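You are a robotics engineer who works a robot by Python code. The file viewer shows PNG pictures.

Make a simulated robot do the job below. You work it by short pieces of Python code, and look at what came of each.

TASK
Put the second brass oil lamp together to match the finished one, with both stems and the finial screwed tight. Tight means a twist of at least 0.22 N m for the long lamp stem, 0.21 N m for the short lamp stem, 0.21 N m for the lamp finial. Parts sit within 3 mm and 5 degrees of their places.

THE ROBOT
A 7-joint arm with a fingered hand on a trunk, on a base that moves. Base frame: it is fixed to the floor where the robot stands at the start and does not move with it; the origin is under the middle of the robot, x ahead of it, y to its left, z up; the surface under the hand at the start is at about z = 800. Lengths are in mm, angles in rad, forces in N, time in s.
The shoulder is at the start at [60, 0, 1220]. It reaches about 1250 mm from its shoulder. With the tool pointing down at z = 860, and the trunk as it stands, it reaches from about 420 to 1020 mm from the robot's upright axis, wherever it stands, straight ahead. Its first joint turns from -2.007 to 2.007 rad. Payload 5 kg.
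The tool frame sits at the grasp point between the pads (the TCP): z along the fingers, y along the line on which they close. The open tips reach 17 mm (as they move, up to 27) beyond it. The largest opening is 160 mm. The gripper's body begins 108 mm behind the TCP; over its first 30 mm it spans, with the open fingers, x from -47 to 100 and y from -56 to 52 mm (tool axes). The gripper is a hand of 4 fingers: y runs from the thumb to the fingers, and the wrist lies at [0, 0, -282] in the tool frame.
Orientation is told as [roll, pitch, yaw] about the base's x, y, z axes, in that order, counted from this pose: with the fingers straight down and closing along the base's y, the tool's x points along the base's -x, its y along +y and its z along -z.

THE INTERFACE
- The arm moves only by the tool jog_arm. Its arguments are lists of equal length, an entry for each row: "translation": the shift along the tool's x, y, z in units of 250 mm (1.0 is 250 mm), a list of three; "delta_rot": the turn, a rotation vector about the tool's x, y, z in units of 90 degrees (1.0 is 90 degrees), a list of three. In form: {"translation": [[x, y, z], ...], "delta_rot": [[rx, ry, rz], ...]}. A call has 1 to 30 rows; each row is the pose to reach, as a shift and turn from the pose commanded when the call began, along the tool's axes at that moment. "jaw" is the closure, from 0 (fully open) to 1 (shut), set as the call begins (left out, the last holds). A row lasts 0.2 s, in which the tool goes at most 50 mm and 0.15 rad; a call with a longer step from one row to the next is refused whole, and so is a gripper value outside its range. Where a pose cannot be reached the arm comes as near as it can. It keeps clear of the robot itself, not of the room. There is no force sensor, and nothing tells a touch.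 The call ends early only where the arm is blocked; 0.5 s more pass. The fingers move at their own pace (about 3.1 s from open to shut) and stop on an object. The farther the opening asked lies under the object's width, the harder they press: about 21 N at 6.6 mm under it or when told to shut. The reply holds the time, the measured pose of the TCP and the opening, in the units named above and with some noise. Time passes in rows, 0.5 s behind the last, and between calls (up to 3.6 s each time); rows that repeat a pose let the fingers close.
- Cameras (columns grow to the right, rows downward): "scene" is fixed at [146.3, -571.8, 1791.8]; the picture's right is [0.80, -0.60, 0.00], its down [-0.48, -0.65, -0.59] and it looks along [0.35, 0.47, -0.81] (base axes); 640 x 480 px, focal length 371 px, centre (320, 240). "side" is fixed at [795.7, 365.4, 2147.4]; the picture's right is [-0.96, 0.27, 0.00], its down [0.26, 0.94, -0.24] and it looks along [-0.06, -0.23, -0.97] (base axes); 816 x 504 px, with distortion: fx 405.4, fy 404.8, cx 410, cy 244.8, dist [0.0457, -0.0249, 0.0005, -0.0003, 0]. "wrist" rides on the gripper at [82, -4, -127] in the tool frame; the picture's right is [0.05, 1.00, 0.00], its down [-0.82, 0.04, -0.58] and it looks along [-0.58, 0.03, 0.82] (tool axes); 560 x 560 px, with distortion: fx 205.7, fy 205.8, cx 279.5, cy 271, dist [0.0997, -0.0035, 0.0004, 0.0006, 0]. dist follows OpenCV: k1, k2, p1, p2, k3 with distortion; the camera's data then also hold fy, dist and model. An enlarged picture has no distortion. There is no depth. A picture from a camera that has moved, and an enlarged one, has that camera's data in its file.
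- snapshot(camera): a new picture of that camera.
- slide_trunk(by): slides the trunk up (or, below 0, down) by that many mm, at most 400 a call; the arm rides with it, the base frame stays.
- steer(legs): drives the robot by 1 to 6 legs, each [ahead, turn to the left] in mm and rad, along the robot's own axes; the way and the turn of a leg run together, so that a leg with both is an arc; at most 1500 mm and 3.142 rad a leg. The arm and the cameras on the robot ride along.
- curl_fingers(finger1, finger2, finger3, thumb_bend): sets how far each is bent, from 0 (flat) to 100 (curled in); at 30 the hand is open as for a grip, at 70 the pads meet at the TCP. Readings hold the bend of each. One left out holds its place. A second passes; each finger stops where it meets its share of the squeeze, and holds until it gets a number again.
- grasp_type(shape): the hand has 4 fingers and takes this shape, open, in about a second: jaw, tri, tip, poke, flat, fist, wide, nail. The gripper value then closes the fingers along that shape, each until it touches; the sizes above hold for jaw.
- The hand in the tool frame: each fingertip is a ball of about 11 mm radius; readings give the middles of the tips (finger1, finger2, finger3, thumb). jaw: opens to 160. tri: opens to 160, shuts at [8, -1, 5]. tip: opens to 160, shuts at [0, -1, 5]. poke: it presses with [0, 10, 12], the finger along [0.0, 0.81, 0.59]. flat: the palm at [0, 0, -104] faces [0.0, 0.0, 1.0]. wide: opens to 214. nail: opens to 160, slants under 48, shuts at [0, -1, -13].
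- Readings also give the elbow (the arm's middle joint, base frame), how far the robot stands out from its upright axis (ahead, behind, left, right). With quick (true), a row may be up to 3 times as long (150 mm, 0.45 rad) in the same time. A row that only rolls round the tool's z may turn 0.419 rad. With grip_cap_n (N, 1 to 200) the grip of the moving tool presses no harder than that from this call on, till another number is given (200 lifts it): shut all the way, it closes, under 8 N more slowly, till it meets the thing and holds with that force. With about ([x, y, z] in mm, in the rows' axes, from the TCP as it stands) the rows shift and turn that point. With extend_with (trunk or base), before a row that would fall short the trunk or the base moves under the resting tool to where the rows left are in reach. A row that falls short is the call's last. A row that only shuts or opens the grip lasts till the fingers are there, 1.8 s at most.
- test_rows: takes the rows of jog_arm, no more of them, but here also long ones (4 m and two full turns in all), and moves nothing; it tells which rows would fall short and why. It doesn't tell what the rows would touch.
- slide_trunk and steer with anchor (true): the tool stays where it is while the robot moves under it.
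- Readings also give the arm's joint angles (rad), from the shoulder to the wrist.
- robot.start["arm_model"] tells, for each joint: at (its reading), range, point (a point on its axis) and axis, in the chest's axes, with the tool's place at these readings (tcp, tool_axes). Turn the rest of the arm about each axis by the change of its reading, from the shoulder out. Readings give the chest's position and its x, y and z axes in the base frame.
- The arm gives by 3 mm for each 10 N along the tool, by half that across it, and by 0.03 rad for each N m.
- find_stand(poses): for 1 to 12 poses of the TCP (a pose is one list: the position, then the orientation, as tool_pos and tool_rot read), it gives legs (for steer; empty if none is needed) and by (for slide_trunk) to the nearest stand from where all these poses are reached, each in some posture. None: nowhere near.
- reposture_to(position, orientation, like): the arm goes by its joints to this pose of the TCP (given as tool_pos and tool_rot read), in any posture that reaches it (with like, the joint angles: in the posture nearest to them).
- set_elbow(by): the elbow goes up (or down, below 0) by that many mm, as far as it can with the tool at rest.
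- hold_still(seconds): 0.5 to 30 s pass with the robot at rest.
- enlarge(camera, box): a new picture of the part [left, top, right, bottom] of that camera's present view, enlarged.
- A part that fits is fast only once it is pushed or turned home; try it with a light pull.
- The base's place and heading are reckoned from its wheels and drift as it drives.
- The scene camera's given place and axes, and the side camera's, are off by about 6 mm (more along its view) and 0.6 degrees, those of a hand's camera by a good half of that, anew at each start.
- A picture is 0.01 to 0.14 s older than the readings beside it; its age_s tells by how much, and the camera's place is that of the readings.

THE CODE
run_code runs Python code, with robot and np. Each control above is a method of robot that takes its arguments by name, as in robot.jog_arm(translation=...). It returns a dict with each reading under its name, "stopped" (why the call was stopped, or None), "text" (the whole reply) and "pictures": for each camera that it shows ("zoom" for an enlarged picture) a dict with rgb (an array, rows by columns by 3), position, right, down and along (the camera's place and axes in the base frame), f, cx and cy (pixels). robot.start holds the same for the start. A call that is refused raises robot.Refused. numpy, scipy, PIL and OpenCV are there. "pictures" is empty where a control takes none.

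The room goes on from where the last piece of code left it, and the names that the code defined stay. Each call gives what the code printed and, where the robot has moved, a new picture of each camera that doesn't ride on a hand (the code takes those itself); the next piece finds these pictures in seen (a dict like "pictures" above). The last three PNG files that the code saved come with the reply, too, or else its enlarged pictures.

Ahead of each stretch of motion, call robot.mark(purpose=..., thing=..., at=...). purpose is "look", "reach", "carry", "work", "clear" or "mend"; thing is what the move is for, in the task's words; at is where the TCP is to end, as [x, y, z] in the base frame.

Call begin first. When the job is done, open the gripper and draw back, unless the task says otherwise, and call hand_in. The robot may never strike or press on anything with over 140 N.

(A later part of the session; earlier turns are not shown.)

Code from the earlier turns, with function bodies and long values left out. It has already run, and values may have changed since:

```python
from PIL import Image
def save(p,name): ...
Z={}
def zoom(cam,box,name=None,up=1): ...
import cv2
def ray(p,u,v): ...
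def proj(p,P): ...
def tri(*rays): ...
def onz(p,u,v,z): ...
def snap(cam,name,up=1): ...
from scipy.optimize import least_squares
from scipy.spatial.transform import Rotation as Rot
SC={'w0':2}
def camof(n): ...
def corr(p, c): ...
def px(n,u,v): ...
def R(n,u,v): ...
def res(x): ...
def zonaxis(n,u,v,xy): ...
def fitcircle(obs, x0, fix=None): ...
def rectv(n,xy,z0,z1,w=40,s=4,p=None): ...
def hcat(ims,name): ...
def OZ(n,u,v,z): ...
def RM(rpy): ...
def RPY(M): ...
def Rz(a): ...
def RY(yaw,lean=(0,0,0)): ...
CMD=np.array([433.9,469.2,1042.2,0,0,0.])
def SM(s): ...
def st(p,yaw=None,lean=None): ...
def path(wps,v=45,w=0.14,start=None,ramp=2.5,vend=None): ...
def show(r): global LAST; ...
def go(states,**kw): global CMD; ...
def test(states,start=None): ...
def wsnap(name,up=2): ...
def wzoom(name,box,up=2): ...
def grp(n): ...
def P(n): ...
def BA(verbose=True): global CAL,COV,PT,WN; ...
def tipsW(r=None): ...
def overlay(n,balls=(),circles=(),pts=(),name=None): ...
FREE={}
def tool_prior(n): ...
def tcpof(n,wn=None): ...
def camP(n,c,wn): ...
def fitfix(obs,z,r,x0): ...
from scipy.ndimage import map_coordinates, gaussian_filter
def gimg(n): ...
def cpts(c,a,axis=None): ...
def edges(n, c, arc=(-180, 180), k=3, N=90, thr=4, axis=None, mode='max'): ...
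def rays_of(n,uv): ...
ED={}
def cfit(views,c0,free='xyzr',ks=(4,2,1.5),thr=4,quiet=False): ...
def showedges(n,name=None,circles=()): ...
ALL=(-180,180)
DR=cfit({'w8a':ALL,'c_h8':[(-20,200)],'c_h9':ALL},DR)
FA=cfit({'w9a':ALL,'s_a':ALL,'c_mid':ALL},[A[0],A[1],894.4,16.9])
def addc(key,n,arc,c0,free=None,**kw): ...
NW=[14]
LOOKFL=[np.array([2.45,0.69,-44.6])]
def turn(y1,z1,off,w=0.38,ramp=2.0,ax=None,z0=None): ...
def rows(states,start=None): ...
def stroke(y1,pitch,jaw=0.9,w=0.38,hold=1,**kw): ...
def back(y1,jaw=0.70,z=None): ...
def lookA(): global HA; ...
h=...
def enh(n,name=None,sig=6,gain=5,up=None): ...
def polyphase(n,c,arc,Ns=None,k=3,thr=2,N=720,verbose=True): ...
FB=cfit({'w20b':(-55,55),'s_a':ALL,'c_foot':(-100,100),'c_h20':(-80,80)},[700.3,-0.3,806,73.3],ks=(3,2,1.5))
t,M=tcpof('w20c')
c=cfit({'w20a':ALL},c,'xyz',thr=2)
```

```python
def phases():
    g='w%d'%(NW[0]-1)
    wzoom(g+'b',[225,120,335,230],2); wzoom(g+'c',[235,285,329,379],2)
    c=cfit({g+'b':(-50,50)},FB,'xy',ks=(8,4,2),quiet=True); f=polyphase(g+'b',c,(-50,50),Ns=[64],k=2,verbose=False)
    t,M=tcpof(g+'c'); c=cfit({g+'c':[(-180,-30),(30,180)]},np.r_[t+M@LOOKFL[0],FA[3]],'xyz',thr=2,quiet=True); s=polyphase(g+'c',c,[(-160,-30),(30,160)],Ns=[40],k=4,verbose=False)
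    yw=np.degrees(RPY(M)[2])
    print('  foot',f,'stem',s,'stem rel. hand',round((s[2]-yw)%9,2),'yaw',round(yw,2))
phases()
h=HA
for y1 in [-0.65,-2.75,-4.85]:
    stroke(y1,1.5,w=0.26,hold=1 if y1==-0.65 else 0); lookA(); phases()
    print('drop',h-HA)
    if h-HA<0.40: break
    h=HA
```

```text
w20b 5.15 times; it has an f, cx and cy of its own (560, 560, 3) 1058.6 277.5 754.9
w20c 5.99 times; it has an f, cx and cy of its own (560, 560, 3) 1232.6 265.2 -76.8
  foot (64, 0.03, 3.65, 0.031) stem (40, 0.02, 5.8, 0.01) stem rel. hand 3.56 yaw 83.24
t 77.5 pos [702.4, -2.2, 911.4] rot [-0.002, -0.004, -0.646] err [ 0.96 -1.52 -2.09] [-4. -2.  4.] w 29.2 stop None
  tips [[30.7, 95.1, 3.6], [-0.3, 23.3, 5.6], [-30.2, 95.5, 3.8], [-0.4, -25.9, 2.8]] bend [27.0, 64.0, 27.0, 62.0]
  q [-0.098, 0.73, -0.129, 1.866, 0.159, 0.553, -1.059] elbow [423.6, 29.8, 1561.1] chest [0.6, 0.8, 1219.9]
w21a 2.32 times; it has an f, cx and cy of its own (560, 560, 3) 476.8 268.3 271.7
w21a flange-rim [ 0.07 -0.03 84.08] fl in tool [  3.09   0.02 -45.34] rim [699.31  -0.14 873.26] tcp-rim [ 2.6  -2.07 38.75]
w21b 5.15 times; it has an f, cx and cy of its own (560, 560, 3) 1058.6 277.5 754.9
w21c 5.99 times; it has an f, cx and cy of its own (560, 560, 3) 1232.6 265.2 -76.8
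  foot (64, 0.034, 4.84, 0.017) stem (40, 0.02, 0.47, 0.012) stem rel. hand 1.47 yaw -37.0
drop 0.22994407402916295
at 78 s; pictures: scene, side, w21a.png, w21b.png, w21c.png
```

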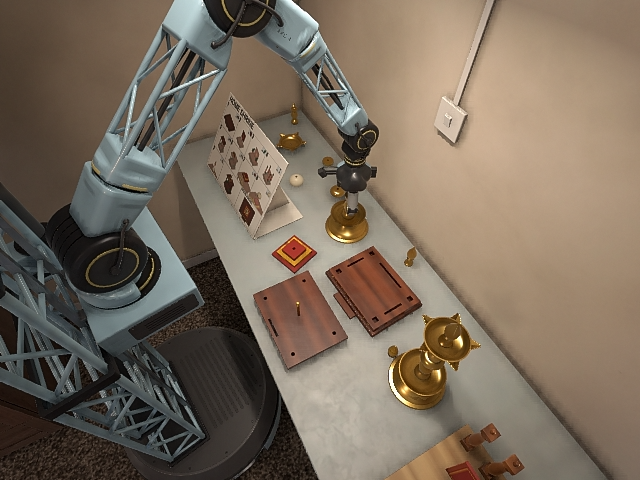

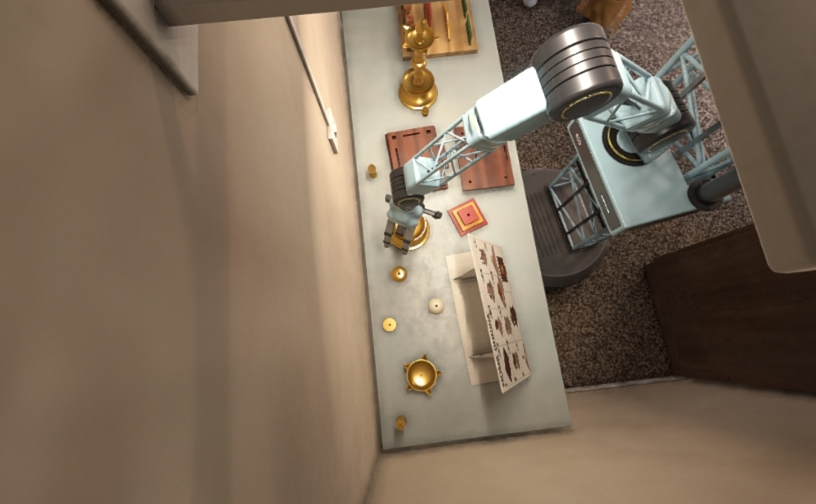

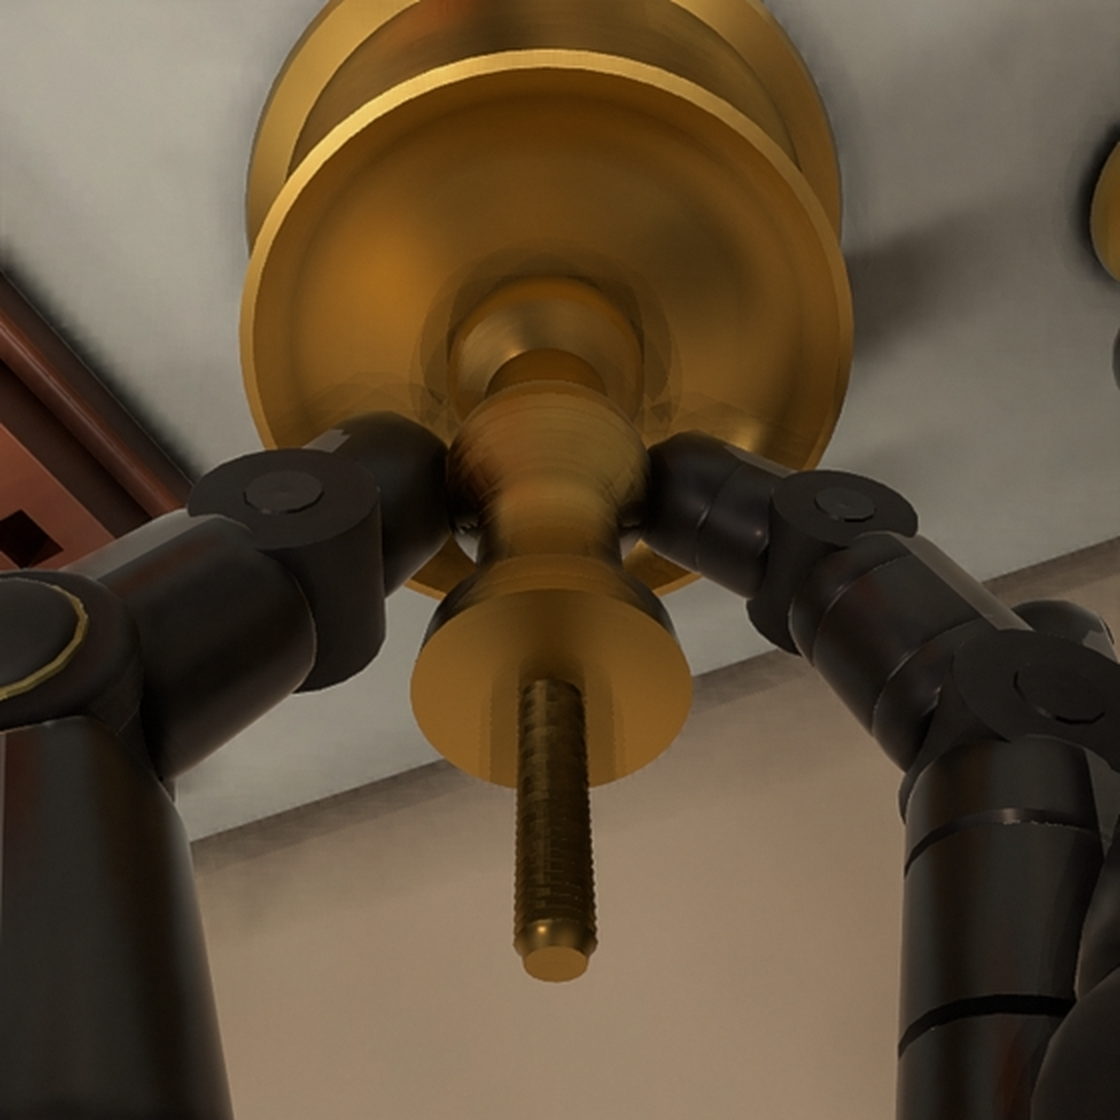

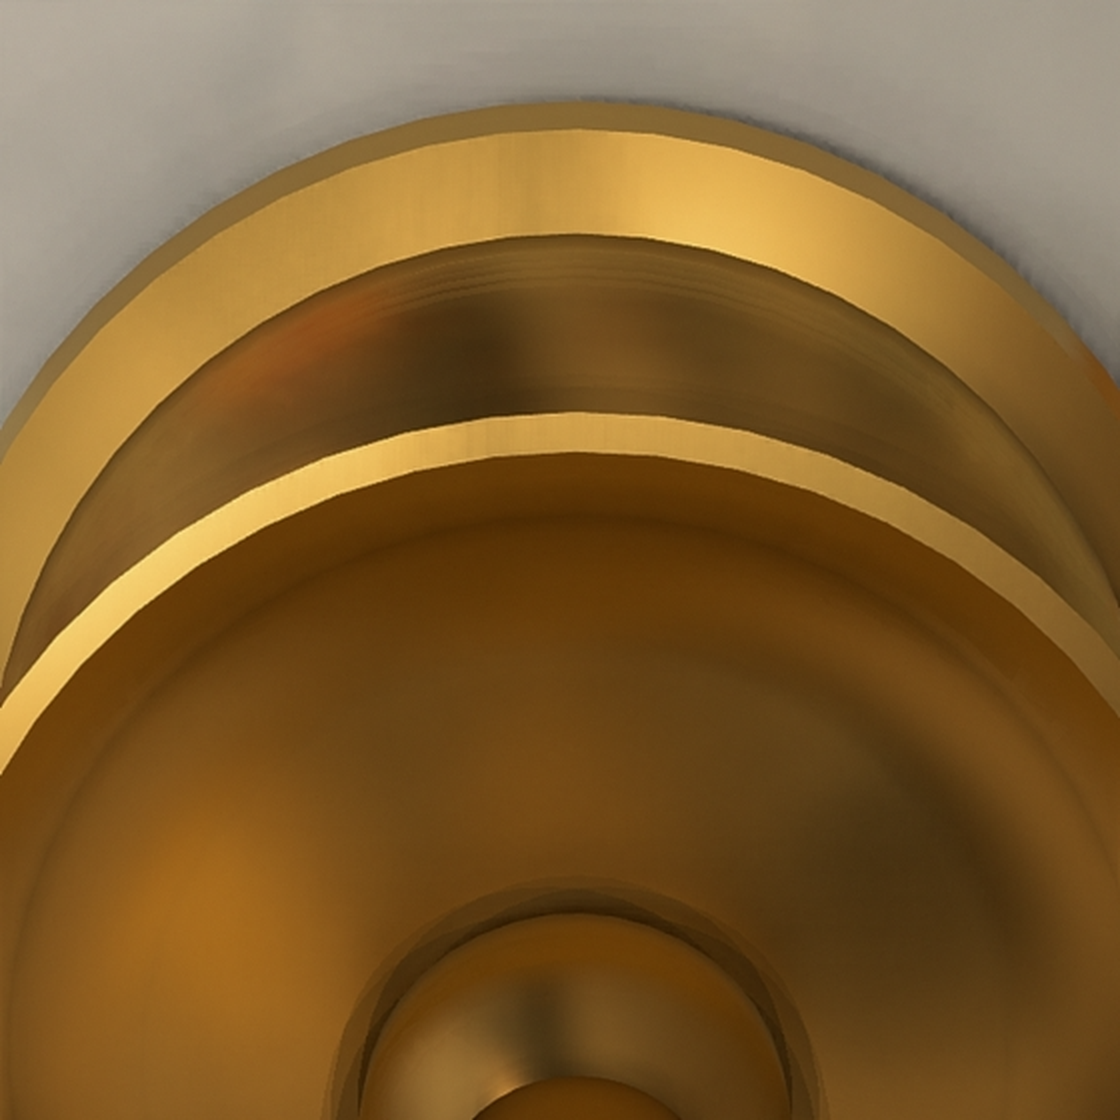

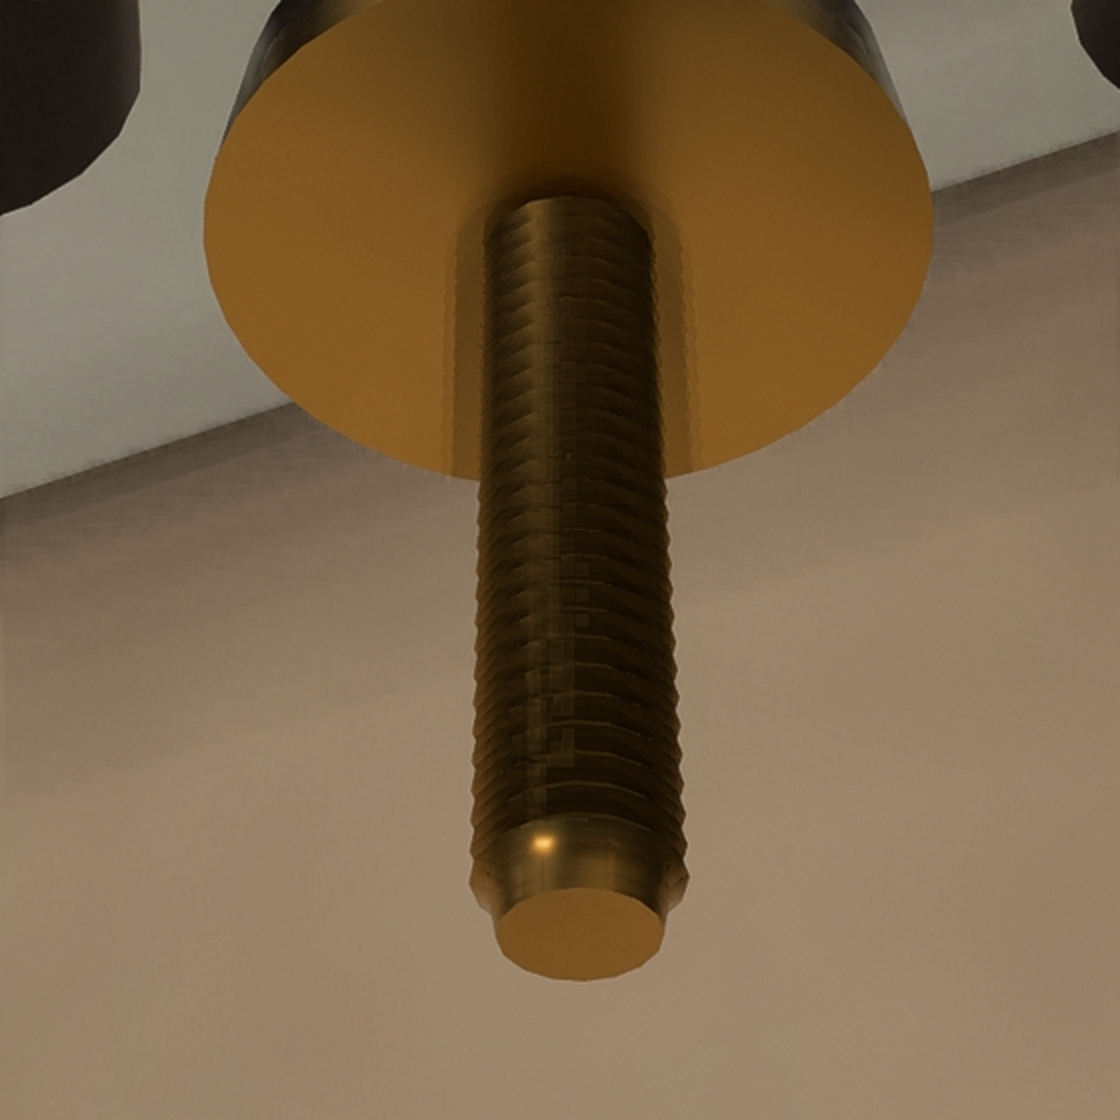

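```python
def relrot(n1,n2,mask_hand=True):
    # camera motion between two full wrist pictures, from the table plane and the walls (ECC on features)
    a=np.asarray(Z[n1]['rgb']).astype(np.uint8); b=np.asarray(Z[n2]['rgb']).astype(np.uint8)
    ga=cv2.cvtColor(a,cv2.COLOR_RGB2GRAY); gb=cv2.cvtColor(b,cv2.COLOR_RGB2GRAY)
    return ga,gb
stroke(CMD[3]-0.3927,0.0,w=0.1,hold=0); lookA(); phases()
wsnap('w22f',2)
```

```text
t 78.9 pos [702.3, -3.0, 911.3] rot [0.003, -0.001, -1.031] err [ 1.1  -2.11 -2.19] [ 0.7 -3.1 11.7] w 29.3 stop None
  tips [[30.7, 95.1, 3.6], [0.6, 24.5, 5.4], [-30.2, 95.5, 3.8], [-0.4, -25.9, 2.8]] bend [27.0, 64.0, 27.0, 62.0]
  q [-0.161, 0.735, -0.213, 1.871, 0.271, 0.559, -0.77] elbow [423.3, 50.8, 1563.0] chest [0.5, 0.6, 1219.9]
w22a 2.32 times; it has an f, cx and cy of its own (560, 560, 3) 476.8 268.3 271.7
w22a flange-rim [ 0.15 -0.13 84.09] fl in tool [  2.97   0.35 -45.42] rim [700.07  -0.41 873.32] tcp-rim [ 1.54 -2.85 38.67]
w22b 5.15 times; it has an f, cx and cy of its own (560, 560, 3) 1058.6 277.5 754.9
w22c 5.99 times; it has an f, cx and cy of its own (560, 560, 3) 1232.6 265.2 -76.8
  foot (64, 0.035, 4.79, 0.018) stem (40, 0.019, 0.17, 0.01) stem rel. hand 5.27 yaw -59.1
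at 79 s; pictures: scene, side, w22b.png, w22c.png, w22f.png
```

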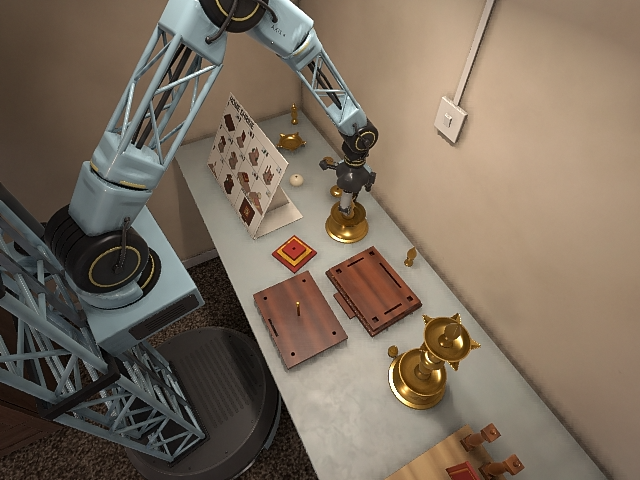

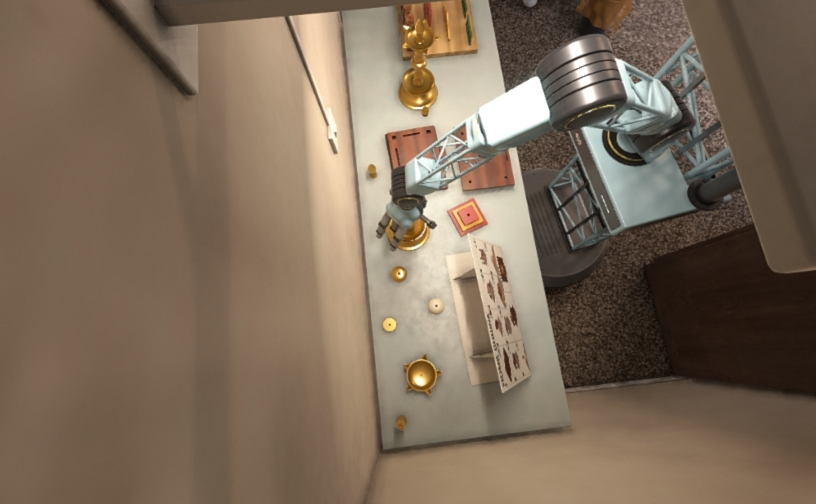

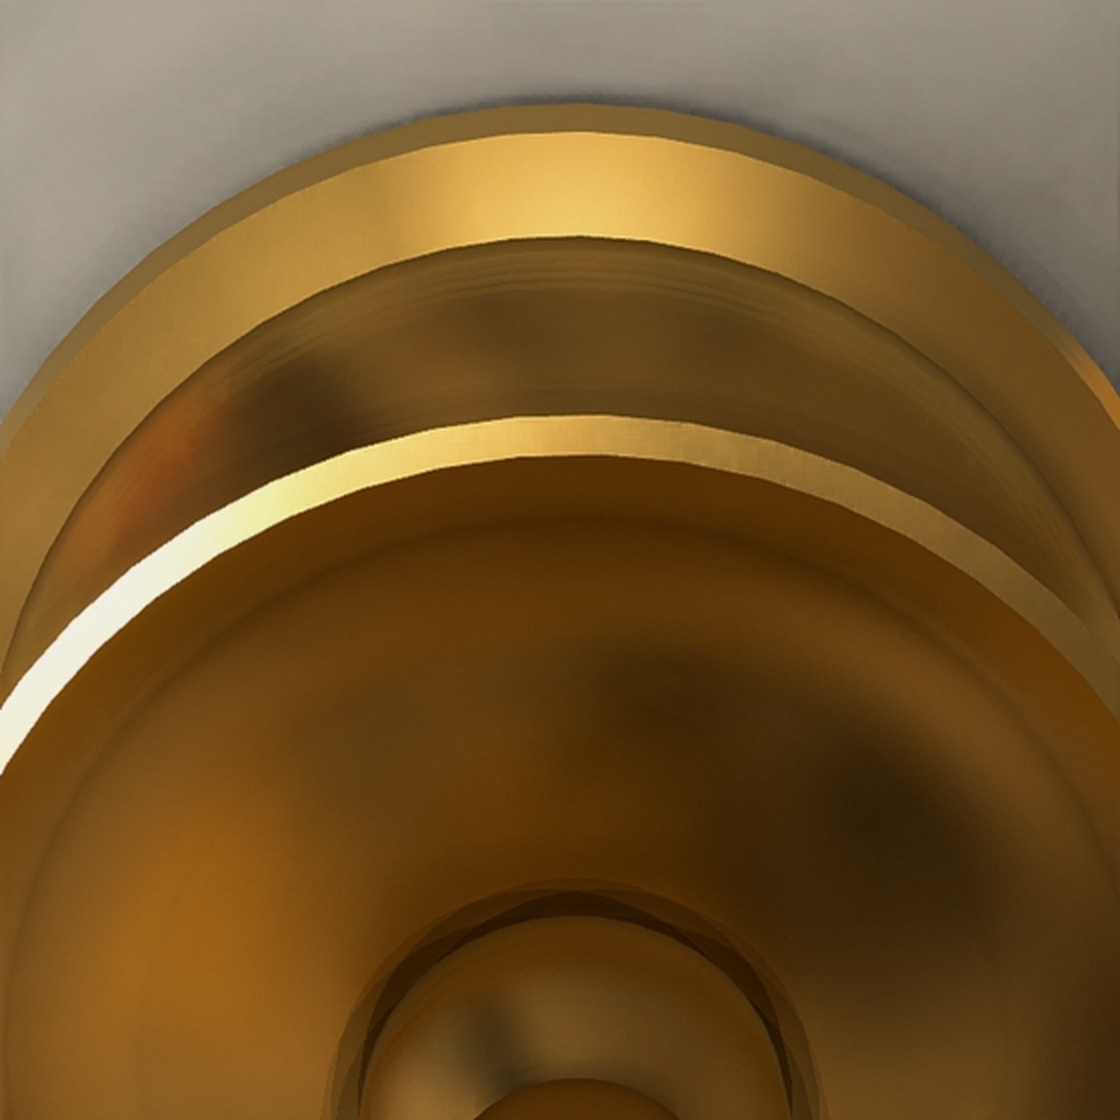

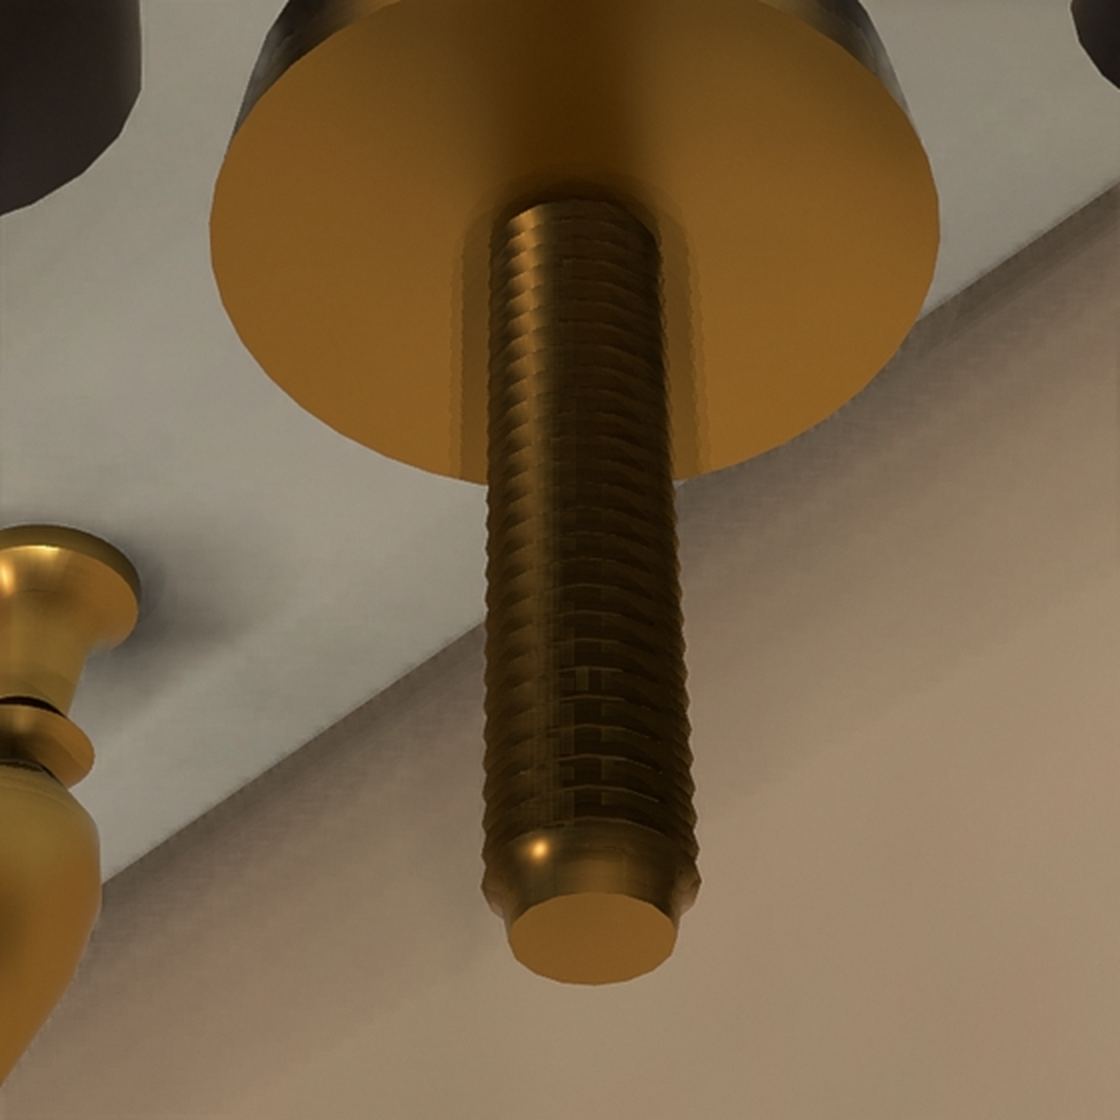

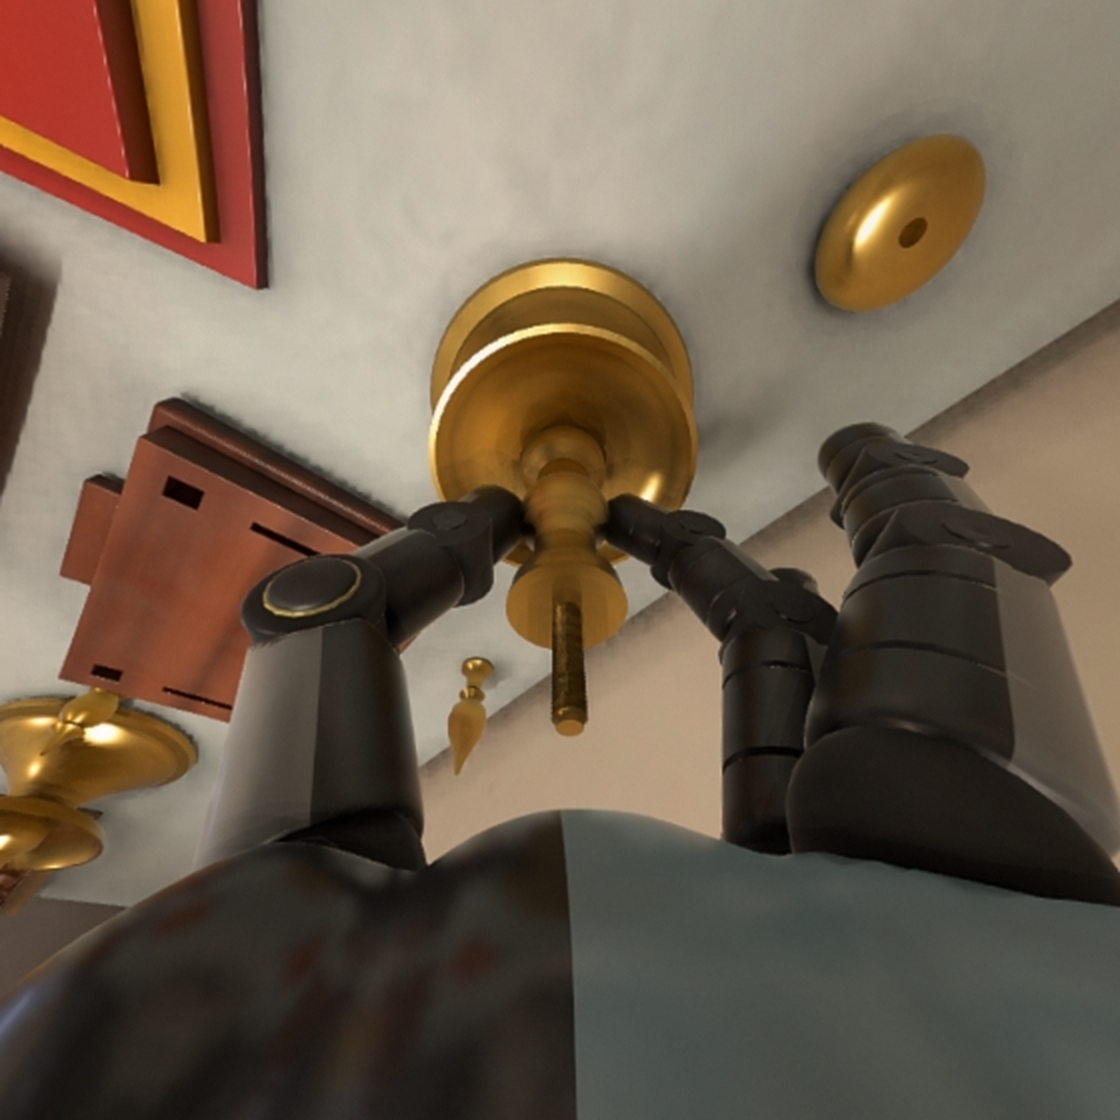

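```python
robot.mark(purpose='clear',thing='long lamp stem',at=CMD[:3].tolist())
r=go([CMD.copy()],jaw=0.53)
lookA(); phases(); wsnap('w23f',2)
def springback(n1,n2,zplane=820,mask=None):
    a=cv2.cvtColor(np.asarray(Z[n1]['rgb']).astype(np.uint8),cv2.COLOR_RGB2GRAY); b=cv2.cvtColor(np.asarray(Z[n2]['rgb']).astype(np.uint8),cv2.COLOR_RGB2GRAY)
    if mask is None:
        mask=np.zeros_like(a); mask[:235]=255; mask[235:420,:105]=255; mask[110:290,205:360]=0; mask[195:,395:]=0
    p0=cv2.goodFeaturesToTrack(a,200,0.02,5,mask=mask)
    p1,stt,er=cv2.calcOpticalFlowPyrLK(a,b,p0,None,winSize=(13,13),maxLevel=2,criteria=(3,50,0.001))
    p0=p0[stt[:,0]==1,0]; p1=p1[stt[:,0]==1,0]; p=P(n1); t,M=tcpof(n1)
    X=[];U=[]
    for q0,q1 in zip(p0,p1):
        o,d=ray(p,*q0)
        if d[2]<-0.15: X.append(o+d*(zplane-o[2])/d[2]); U.append(q1)
    X=np.array(X);U=np.array(U)
    def f(x):
        Rr=Rot.from_rotvec(x[3:]/1000).as_matrix(); Y=(X-t-x[:3])@Rr+t
        return (proj(p,Y)-U).ravel()
    s=least_squares(f,np.zeros(6),loss='cauchy',f_scale=0.15)
    print('moved',s.x[:3],'turned mrad',s.x[3:],'n',len(X),'med',np.median(np.abs(s.fun)).round(2),'-> twist N m',round(-s.x[5]/30,2)); return s.x
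springback('w22f','w23f')
```

```text
t 80.7 pos [698.4, 0.1, 913.9] rot [0.001, 0.001, -1.037] err [-2.8   0.99  0.41] [ 1.4 -0.4  5.7] w 74.2 stop None
  tips [[29.4, 123.9, -15.1], [0.0, 47.9, 5.6], [-30.8, 124.1, -15.1], [-0.1, -50.5, 3.9]] bend [2.0, 51.0, 2.0, 51.0]
  q [-0.166, 0.733, -0.216, 1.871, 0.272, 0.564, -0.759] elbow [421.0, 50.5, 1560.0] chest [0.0, 0.5, 1219.9]
w23a 2.32 times; it has an f, cx and cy of its own (560, 560, 3) 476.8 268.3 271.7
w23a flange-rim [-1.45  0.07 88.21] fl in tool [  0.71   0.59 -43.73] rim [700.47   0.07 869.66] tcp-rim [-1.58 -0.79 44.48]
w23b 5.15 times; it has an f, cx and cy of its own (560, 560, 3) 1058.6 277.5 754.9
w23c 5.99 times; it has an f, cx and cy of its own (560, 560, 3) 1232.6 265.2 -76.8
  foot (64, 0.033, 0.9, 0.016) stem (40, 0.021, 0.92, 0.01) stem rel. hand 6.34 yaw -59.42
moved [-1.81  1.87  2.08] turned mrad [  1.57   1.15 -12.24] n 82 med 0.18 -> twist N m 0.41
at 81 s; pictures: scene, side, w23b.png, w23c.png, w23f.png
```

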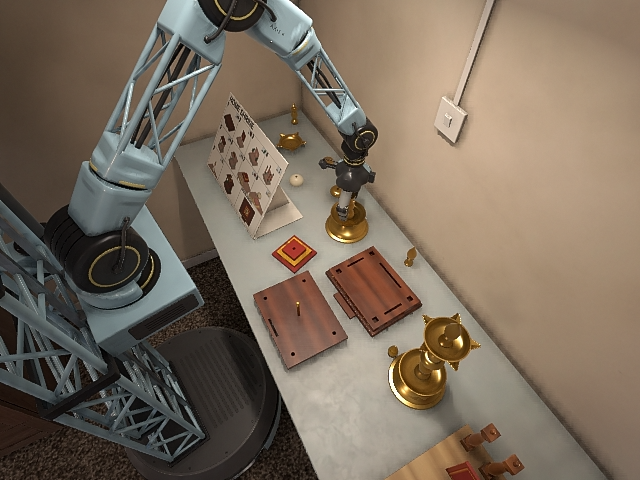

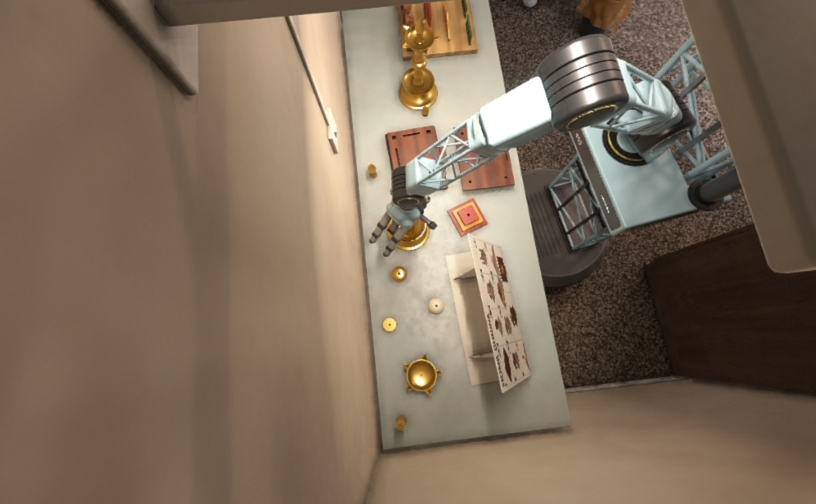

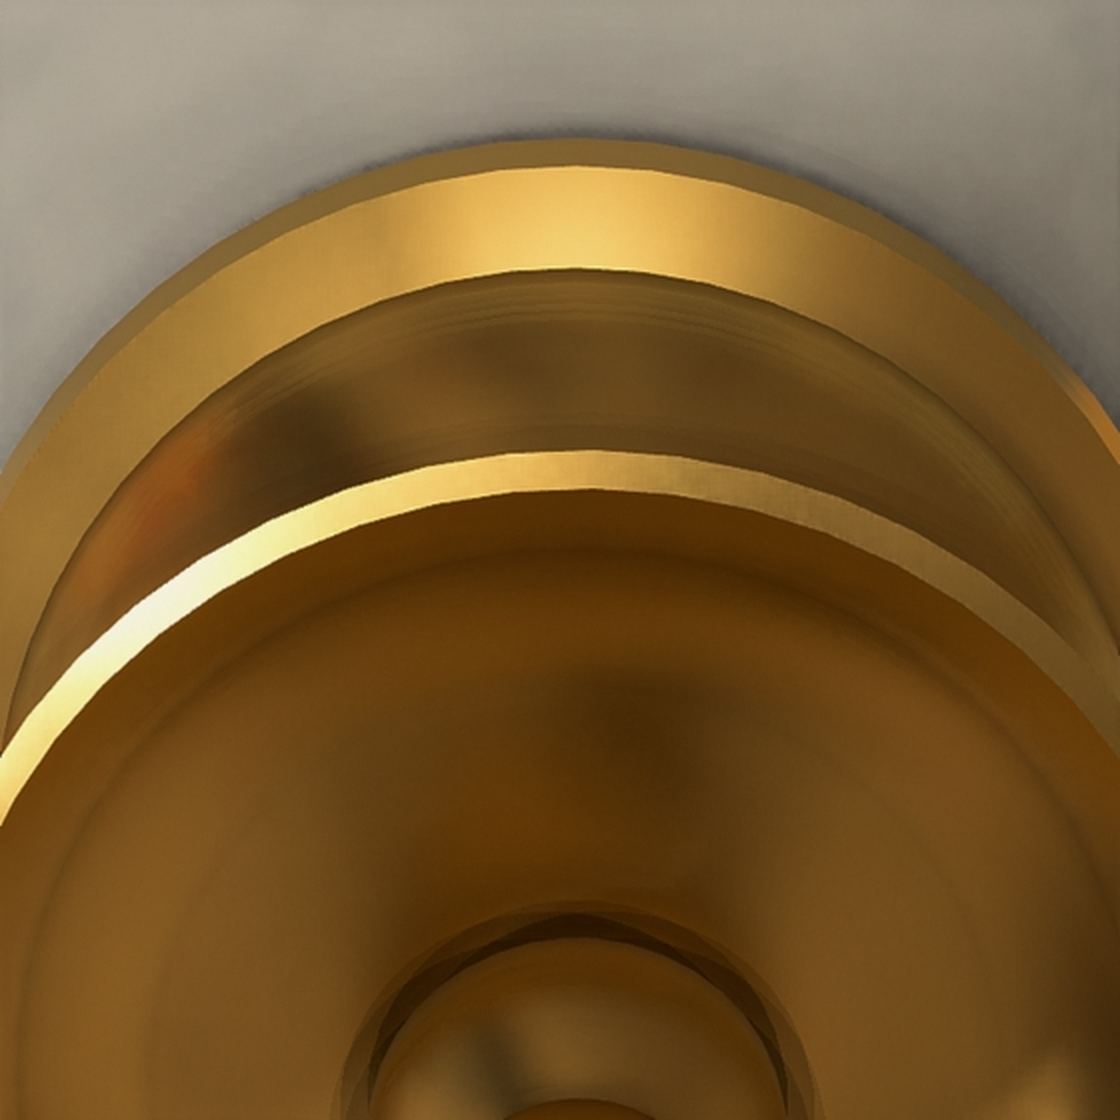

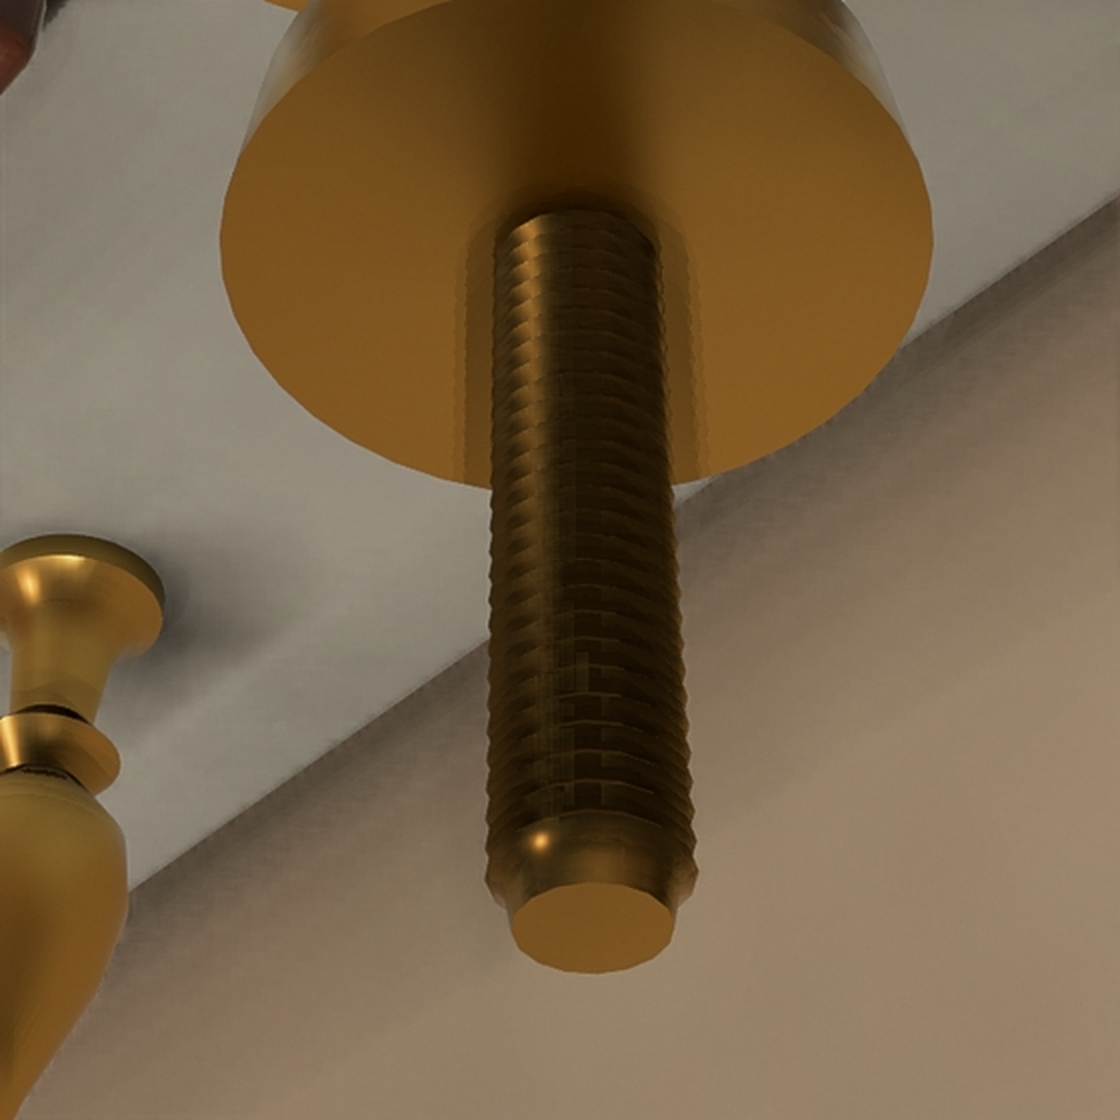

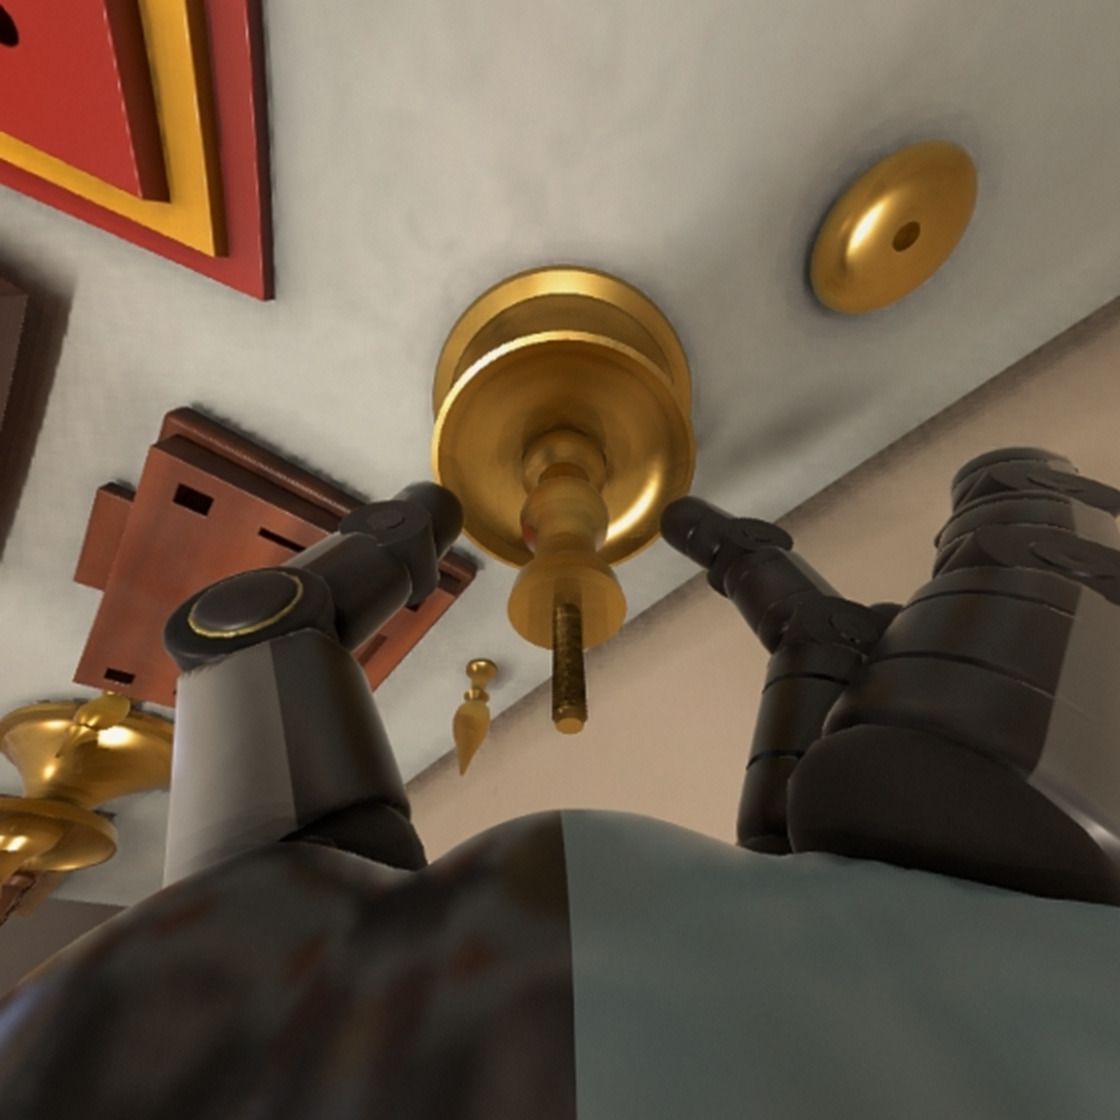

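```python
zoom('scene',[300,180,407,260],'c_h23',1.5)
c=cfit({'c_h23':(-70,70)},FB,'xy'); polyphase('c_h23',c,(-70,70),k=2)
rim=cfit({'w23a':(-110,110)},np.r_[DR[:3]+[0.5,0.3,0],DR[3]],'xy',ks=(3,2)); rim=cfit({'w23a':(-110,110)},rim,'xyz',ks=(2,1.5))
t,M=tcpof('w23a'); fl=cfit({'w23a':ALL},np.r_[t+M@LOOKFL[0],FA[3]],'xyz',thr=2); print(fl[:3]-rim[:3])
zoom('scene',[290,100,410,215],'c_wr',2); SC['c_wr']=2
zoom('side',[360,150,496,260],'s_wr',1.5)
Wc=t+M@np.array([0,0,-282])
for n in ['c_wr','s_wr']: overlay(n,circles=[np.r_[Wc,60],np.r_[Wc,80]],pts=[Wc,t])
print(robot.find_stand(poses=[[881,580,845,0,0,1.41],[700,0,1160,0,0,0],[766,-231,855,0,0,0]])['text'])
```

```text
c_h23 5.98 times; it has an f, cx and cy of its own (480, 640, 3) 2219.1 119.6 359.6
  circle [700.21  -0.29 803.78  73.98] n 35 med 0.12
c_h23 [(64, 0.036, 4.88, 0.074), (32, 0.027, 4.25, 0.082)] 280
  circle [701.61  -0.25 873.87  57.97] n 39 med 0.43
  circle [701.61  -0.29 873.55  57.97] n 34 med 0.34
  circle [699.02   0.14 957.88  16.94] n 84 med 0.11
[-2.58  0.43 84.33]
c_wr 4.17 times; it has an f, cx and cy of its own (480, 640, 3) 1548.6 194.8 584.3
s_wr 4.58 times; it has an f, cx and cy of its own (504, 816, 3) 1856.2 325.9 433.8
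legs: [[0.0, -1.571], [-225.0, 0.0], [0.0, 1.571]]
by: 0.0
at 81 s; pictures: scene, side, c_h23.png, c_wr.png, s_wr.png
```

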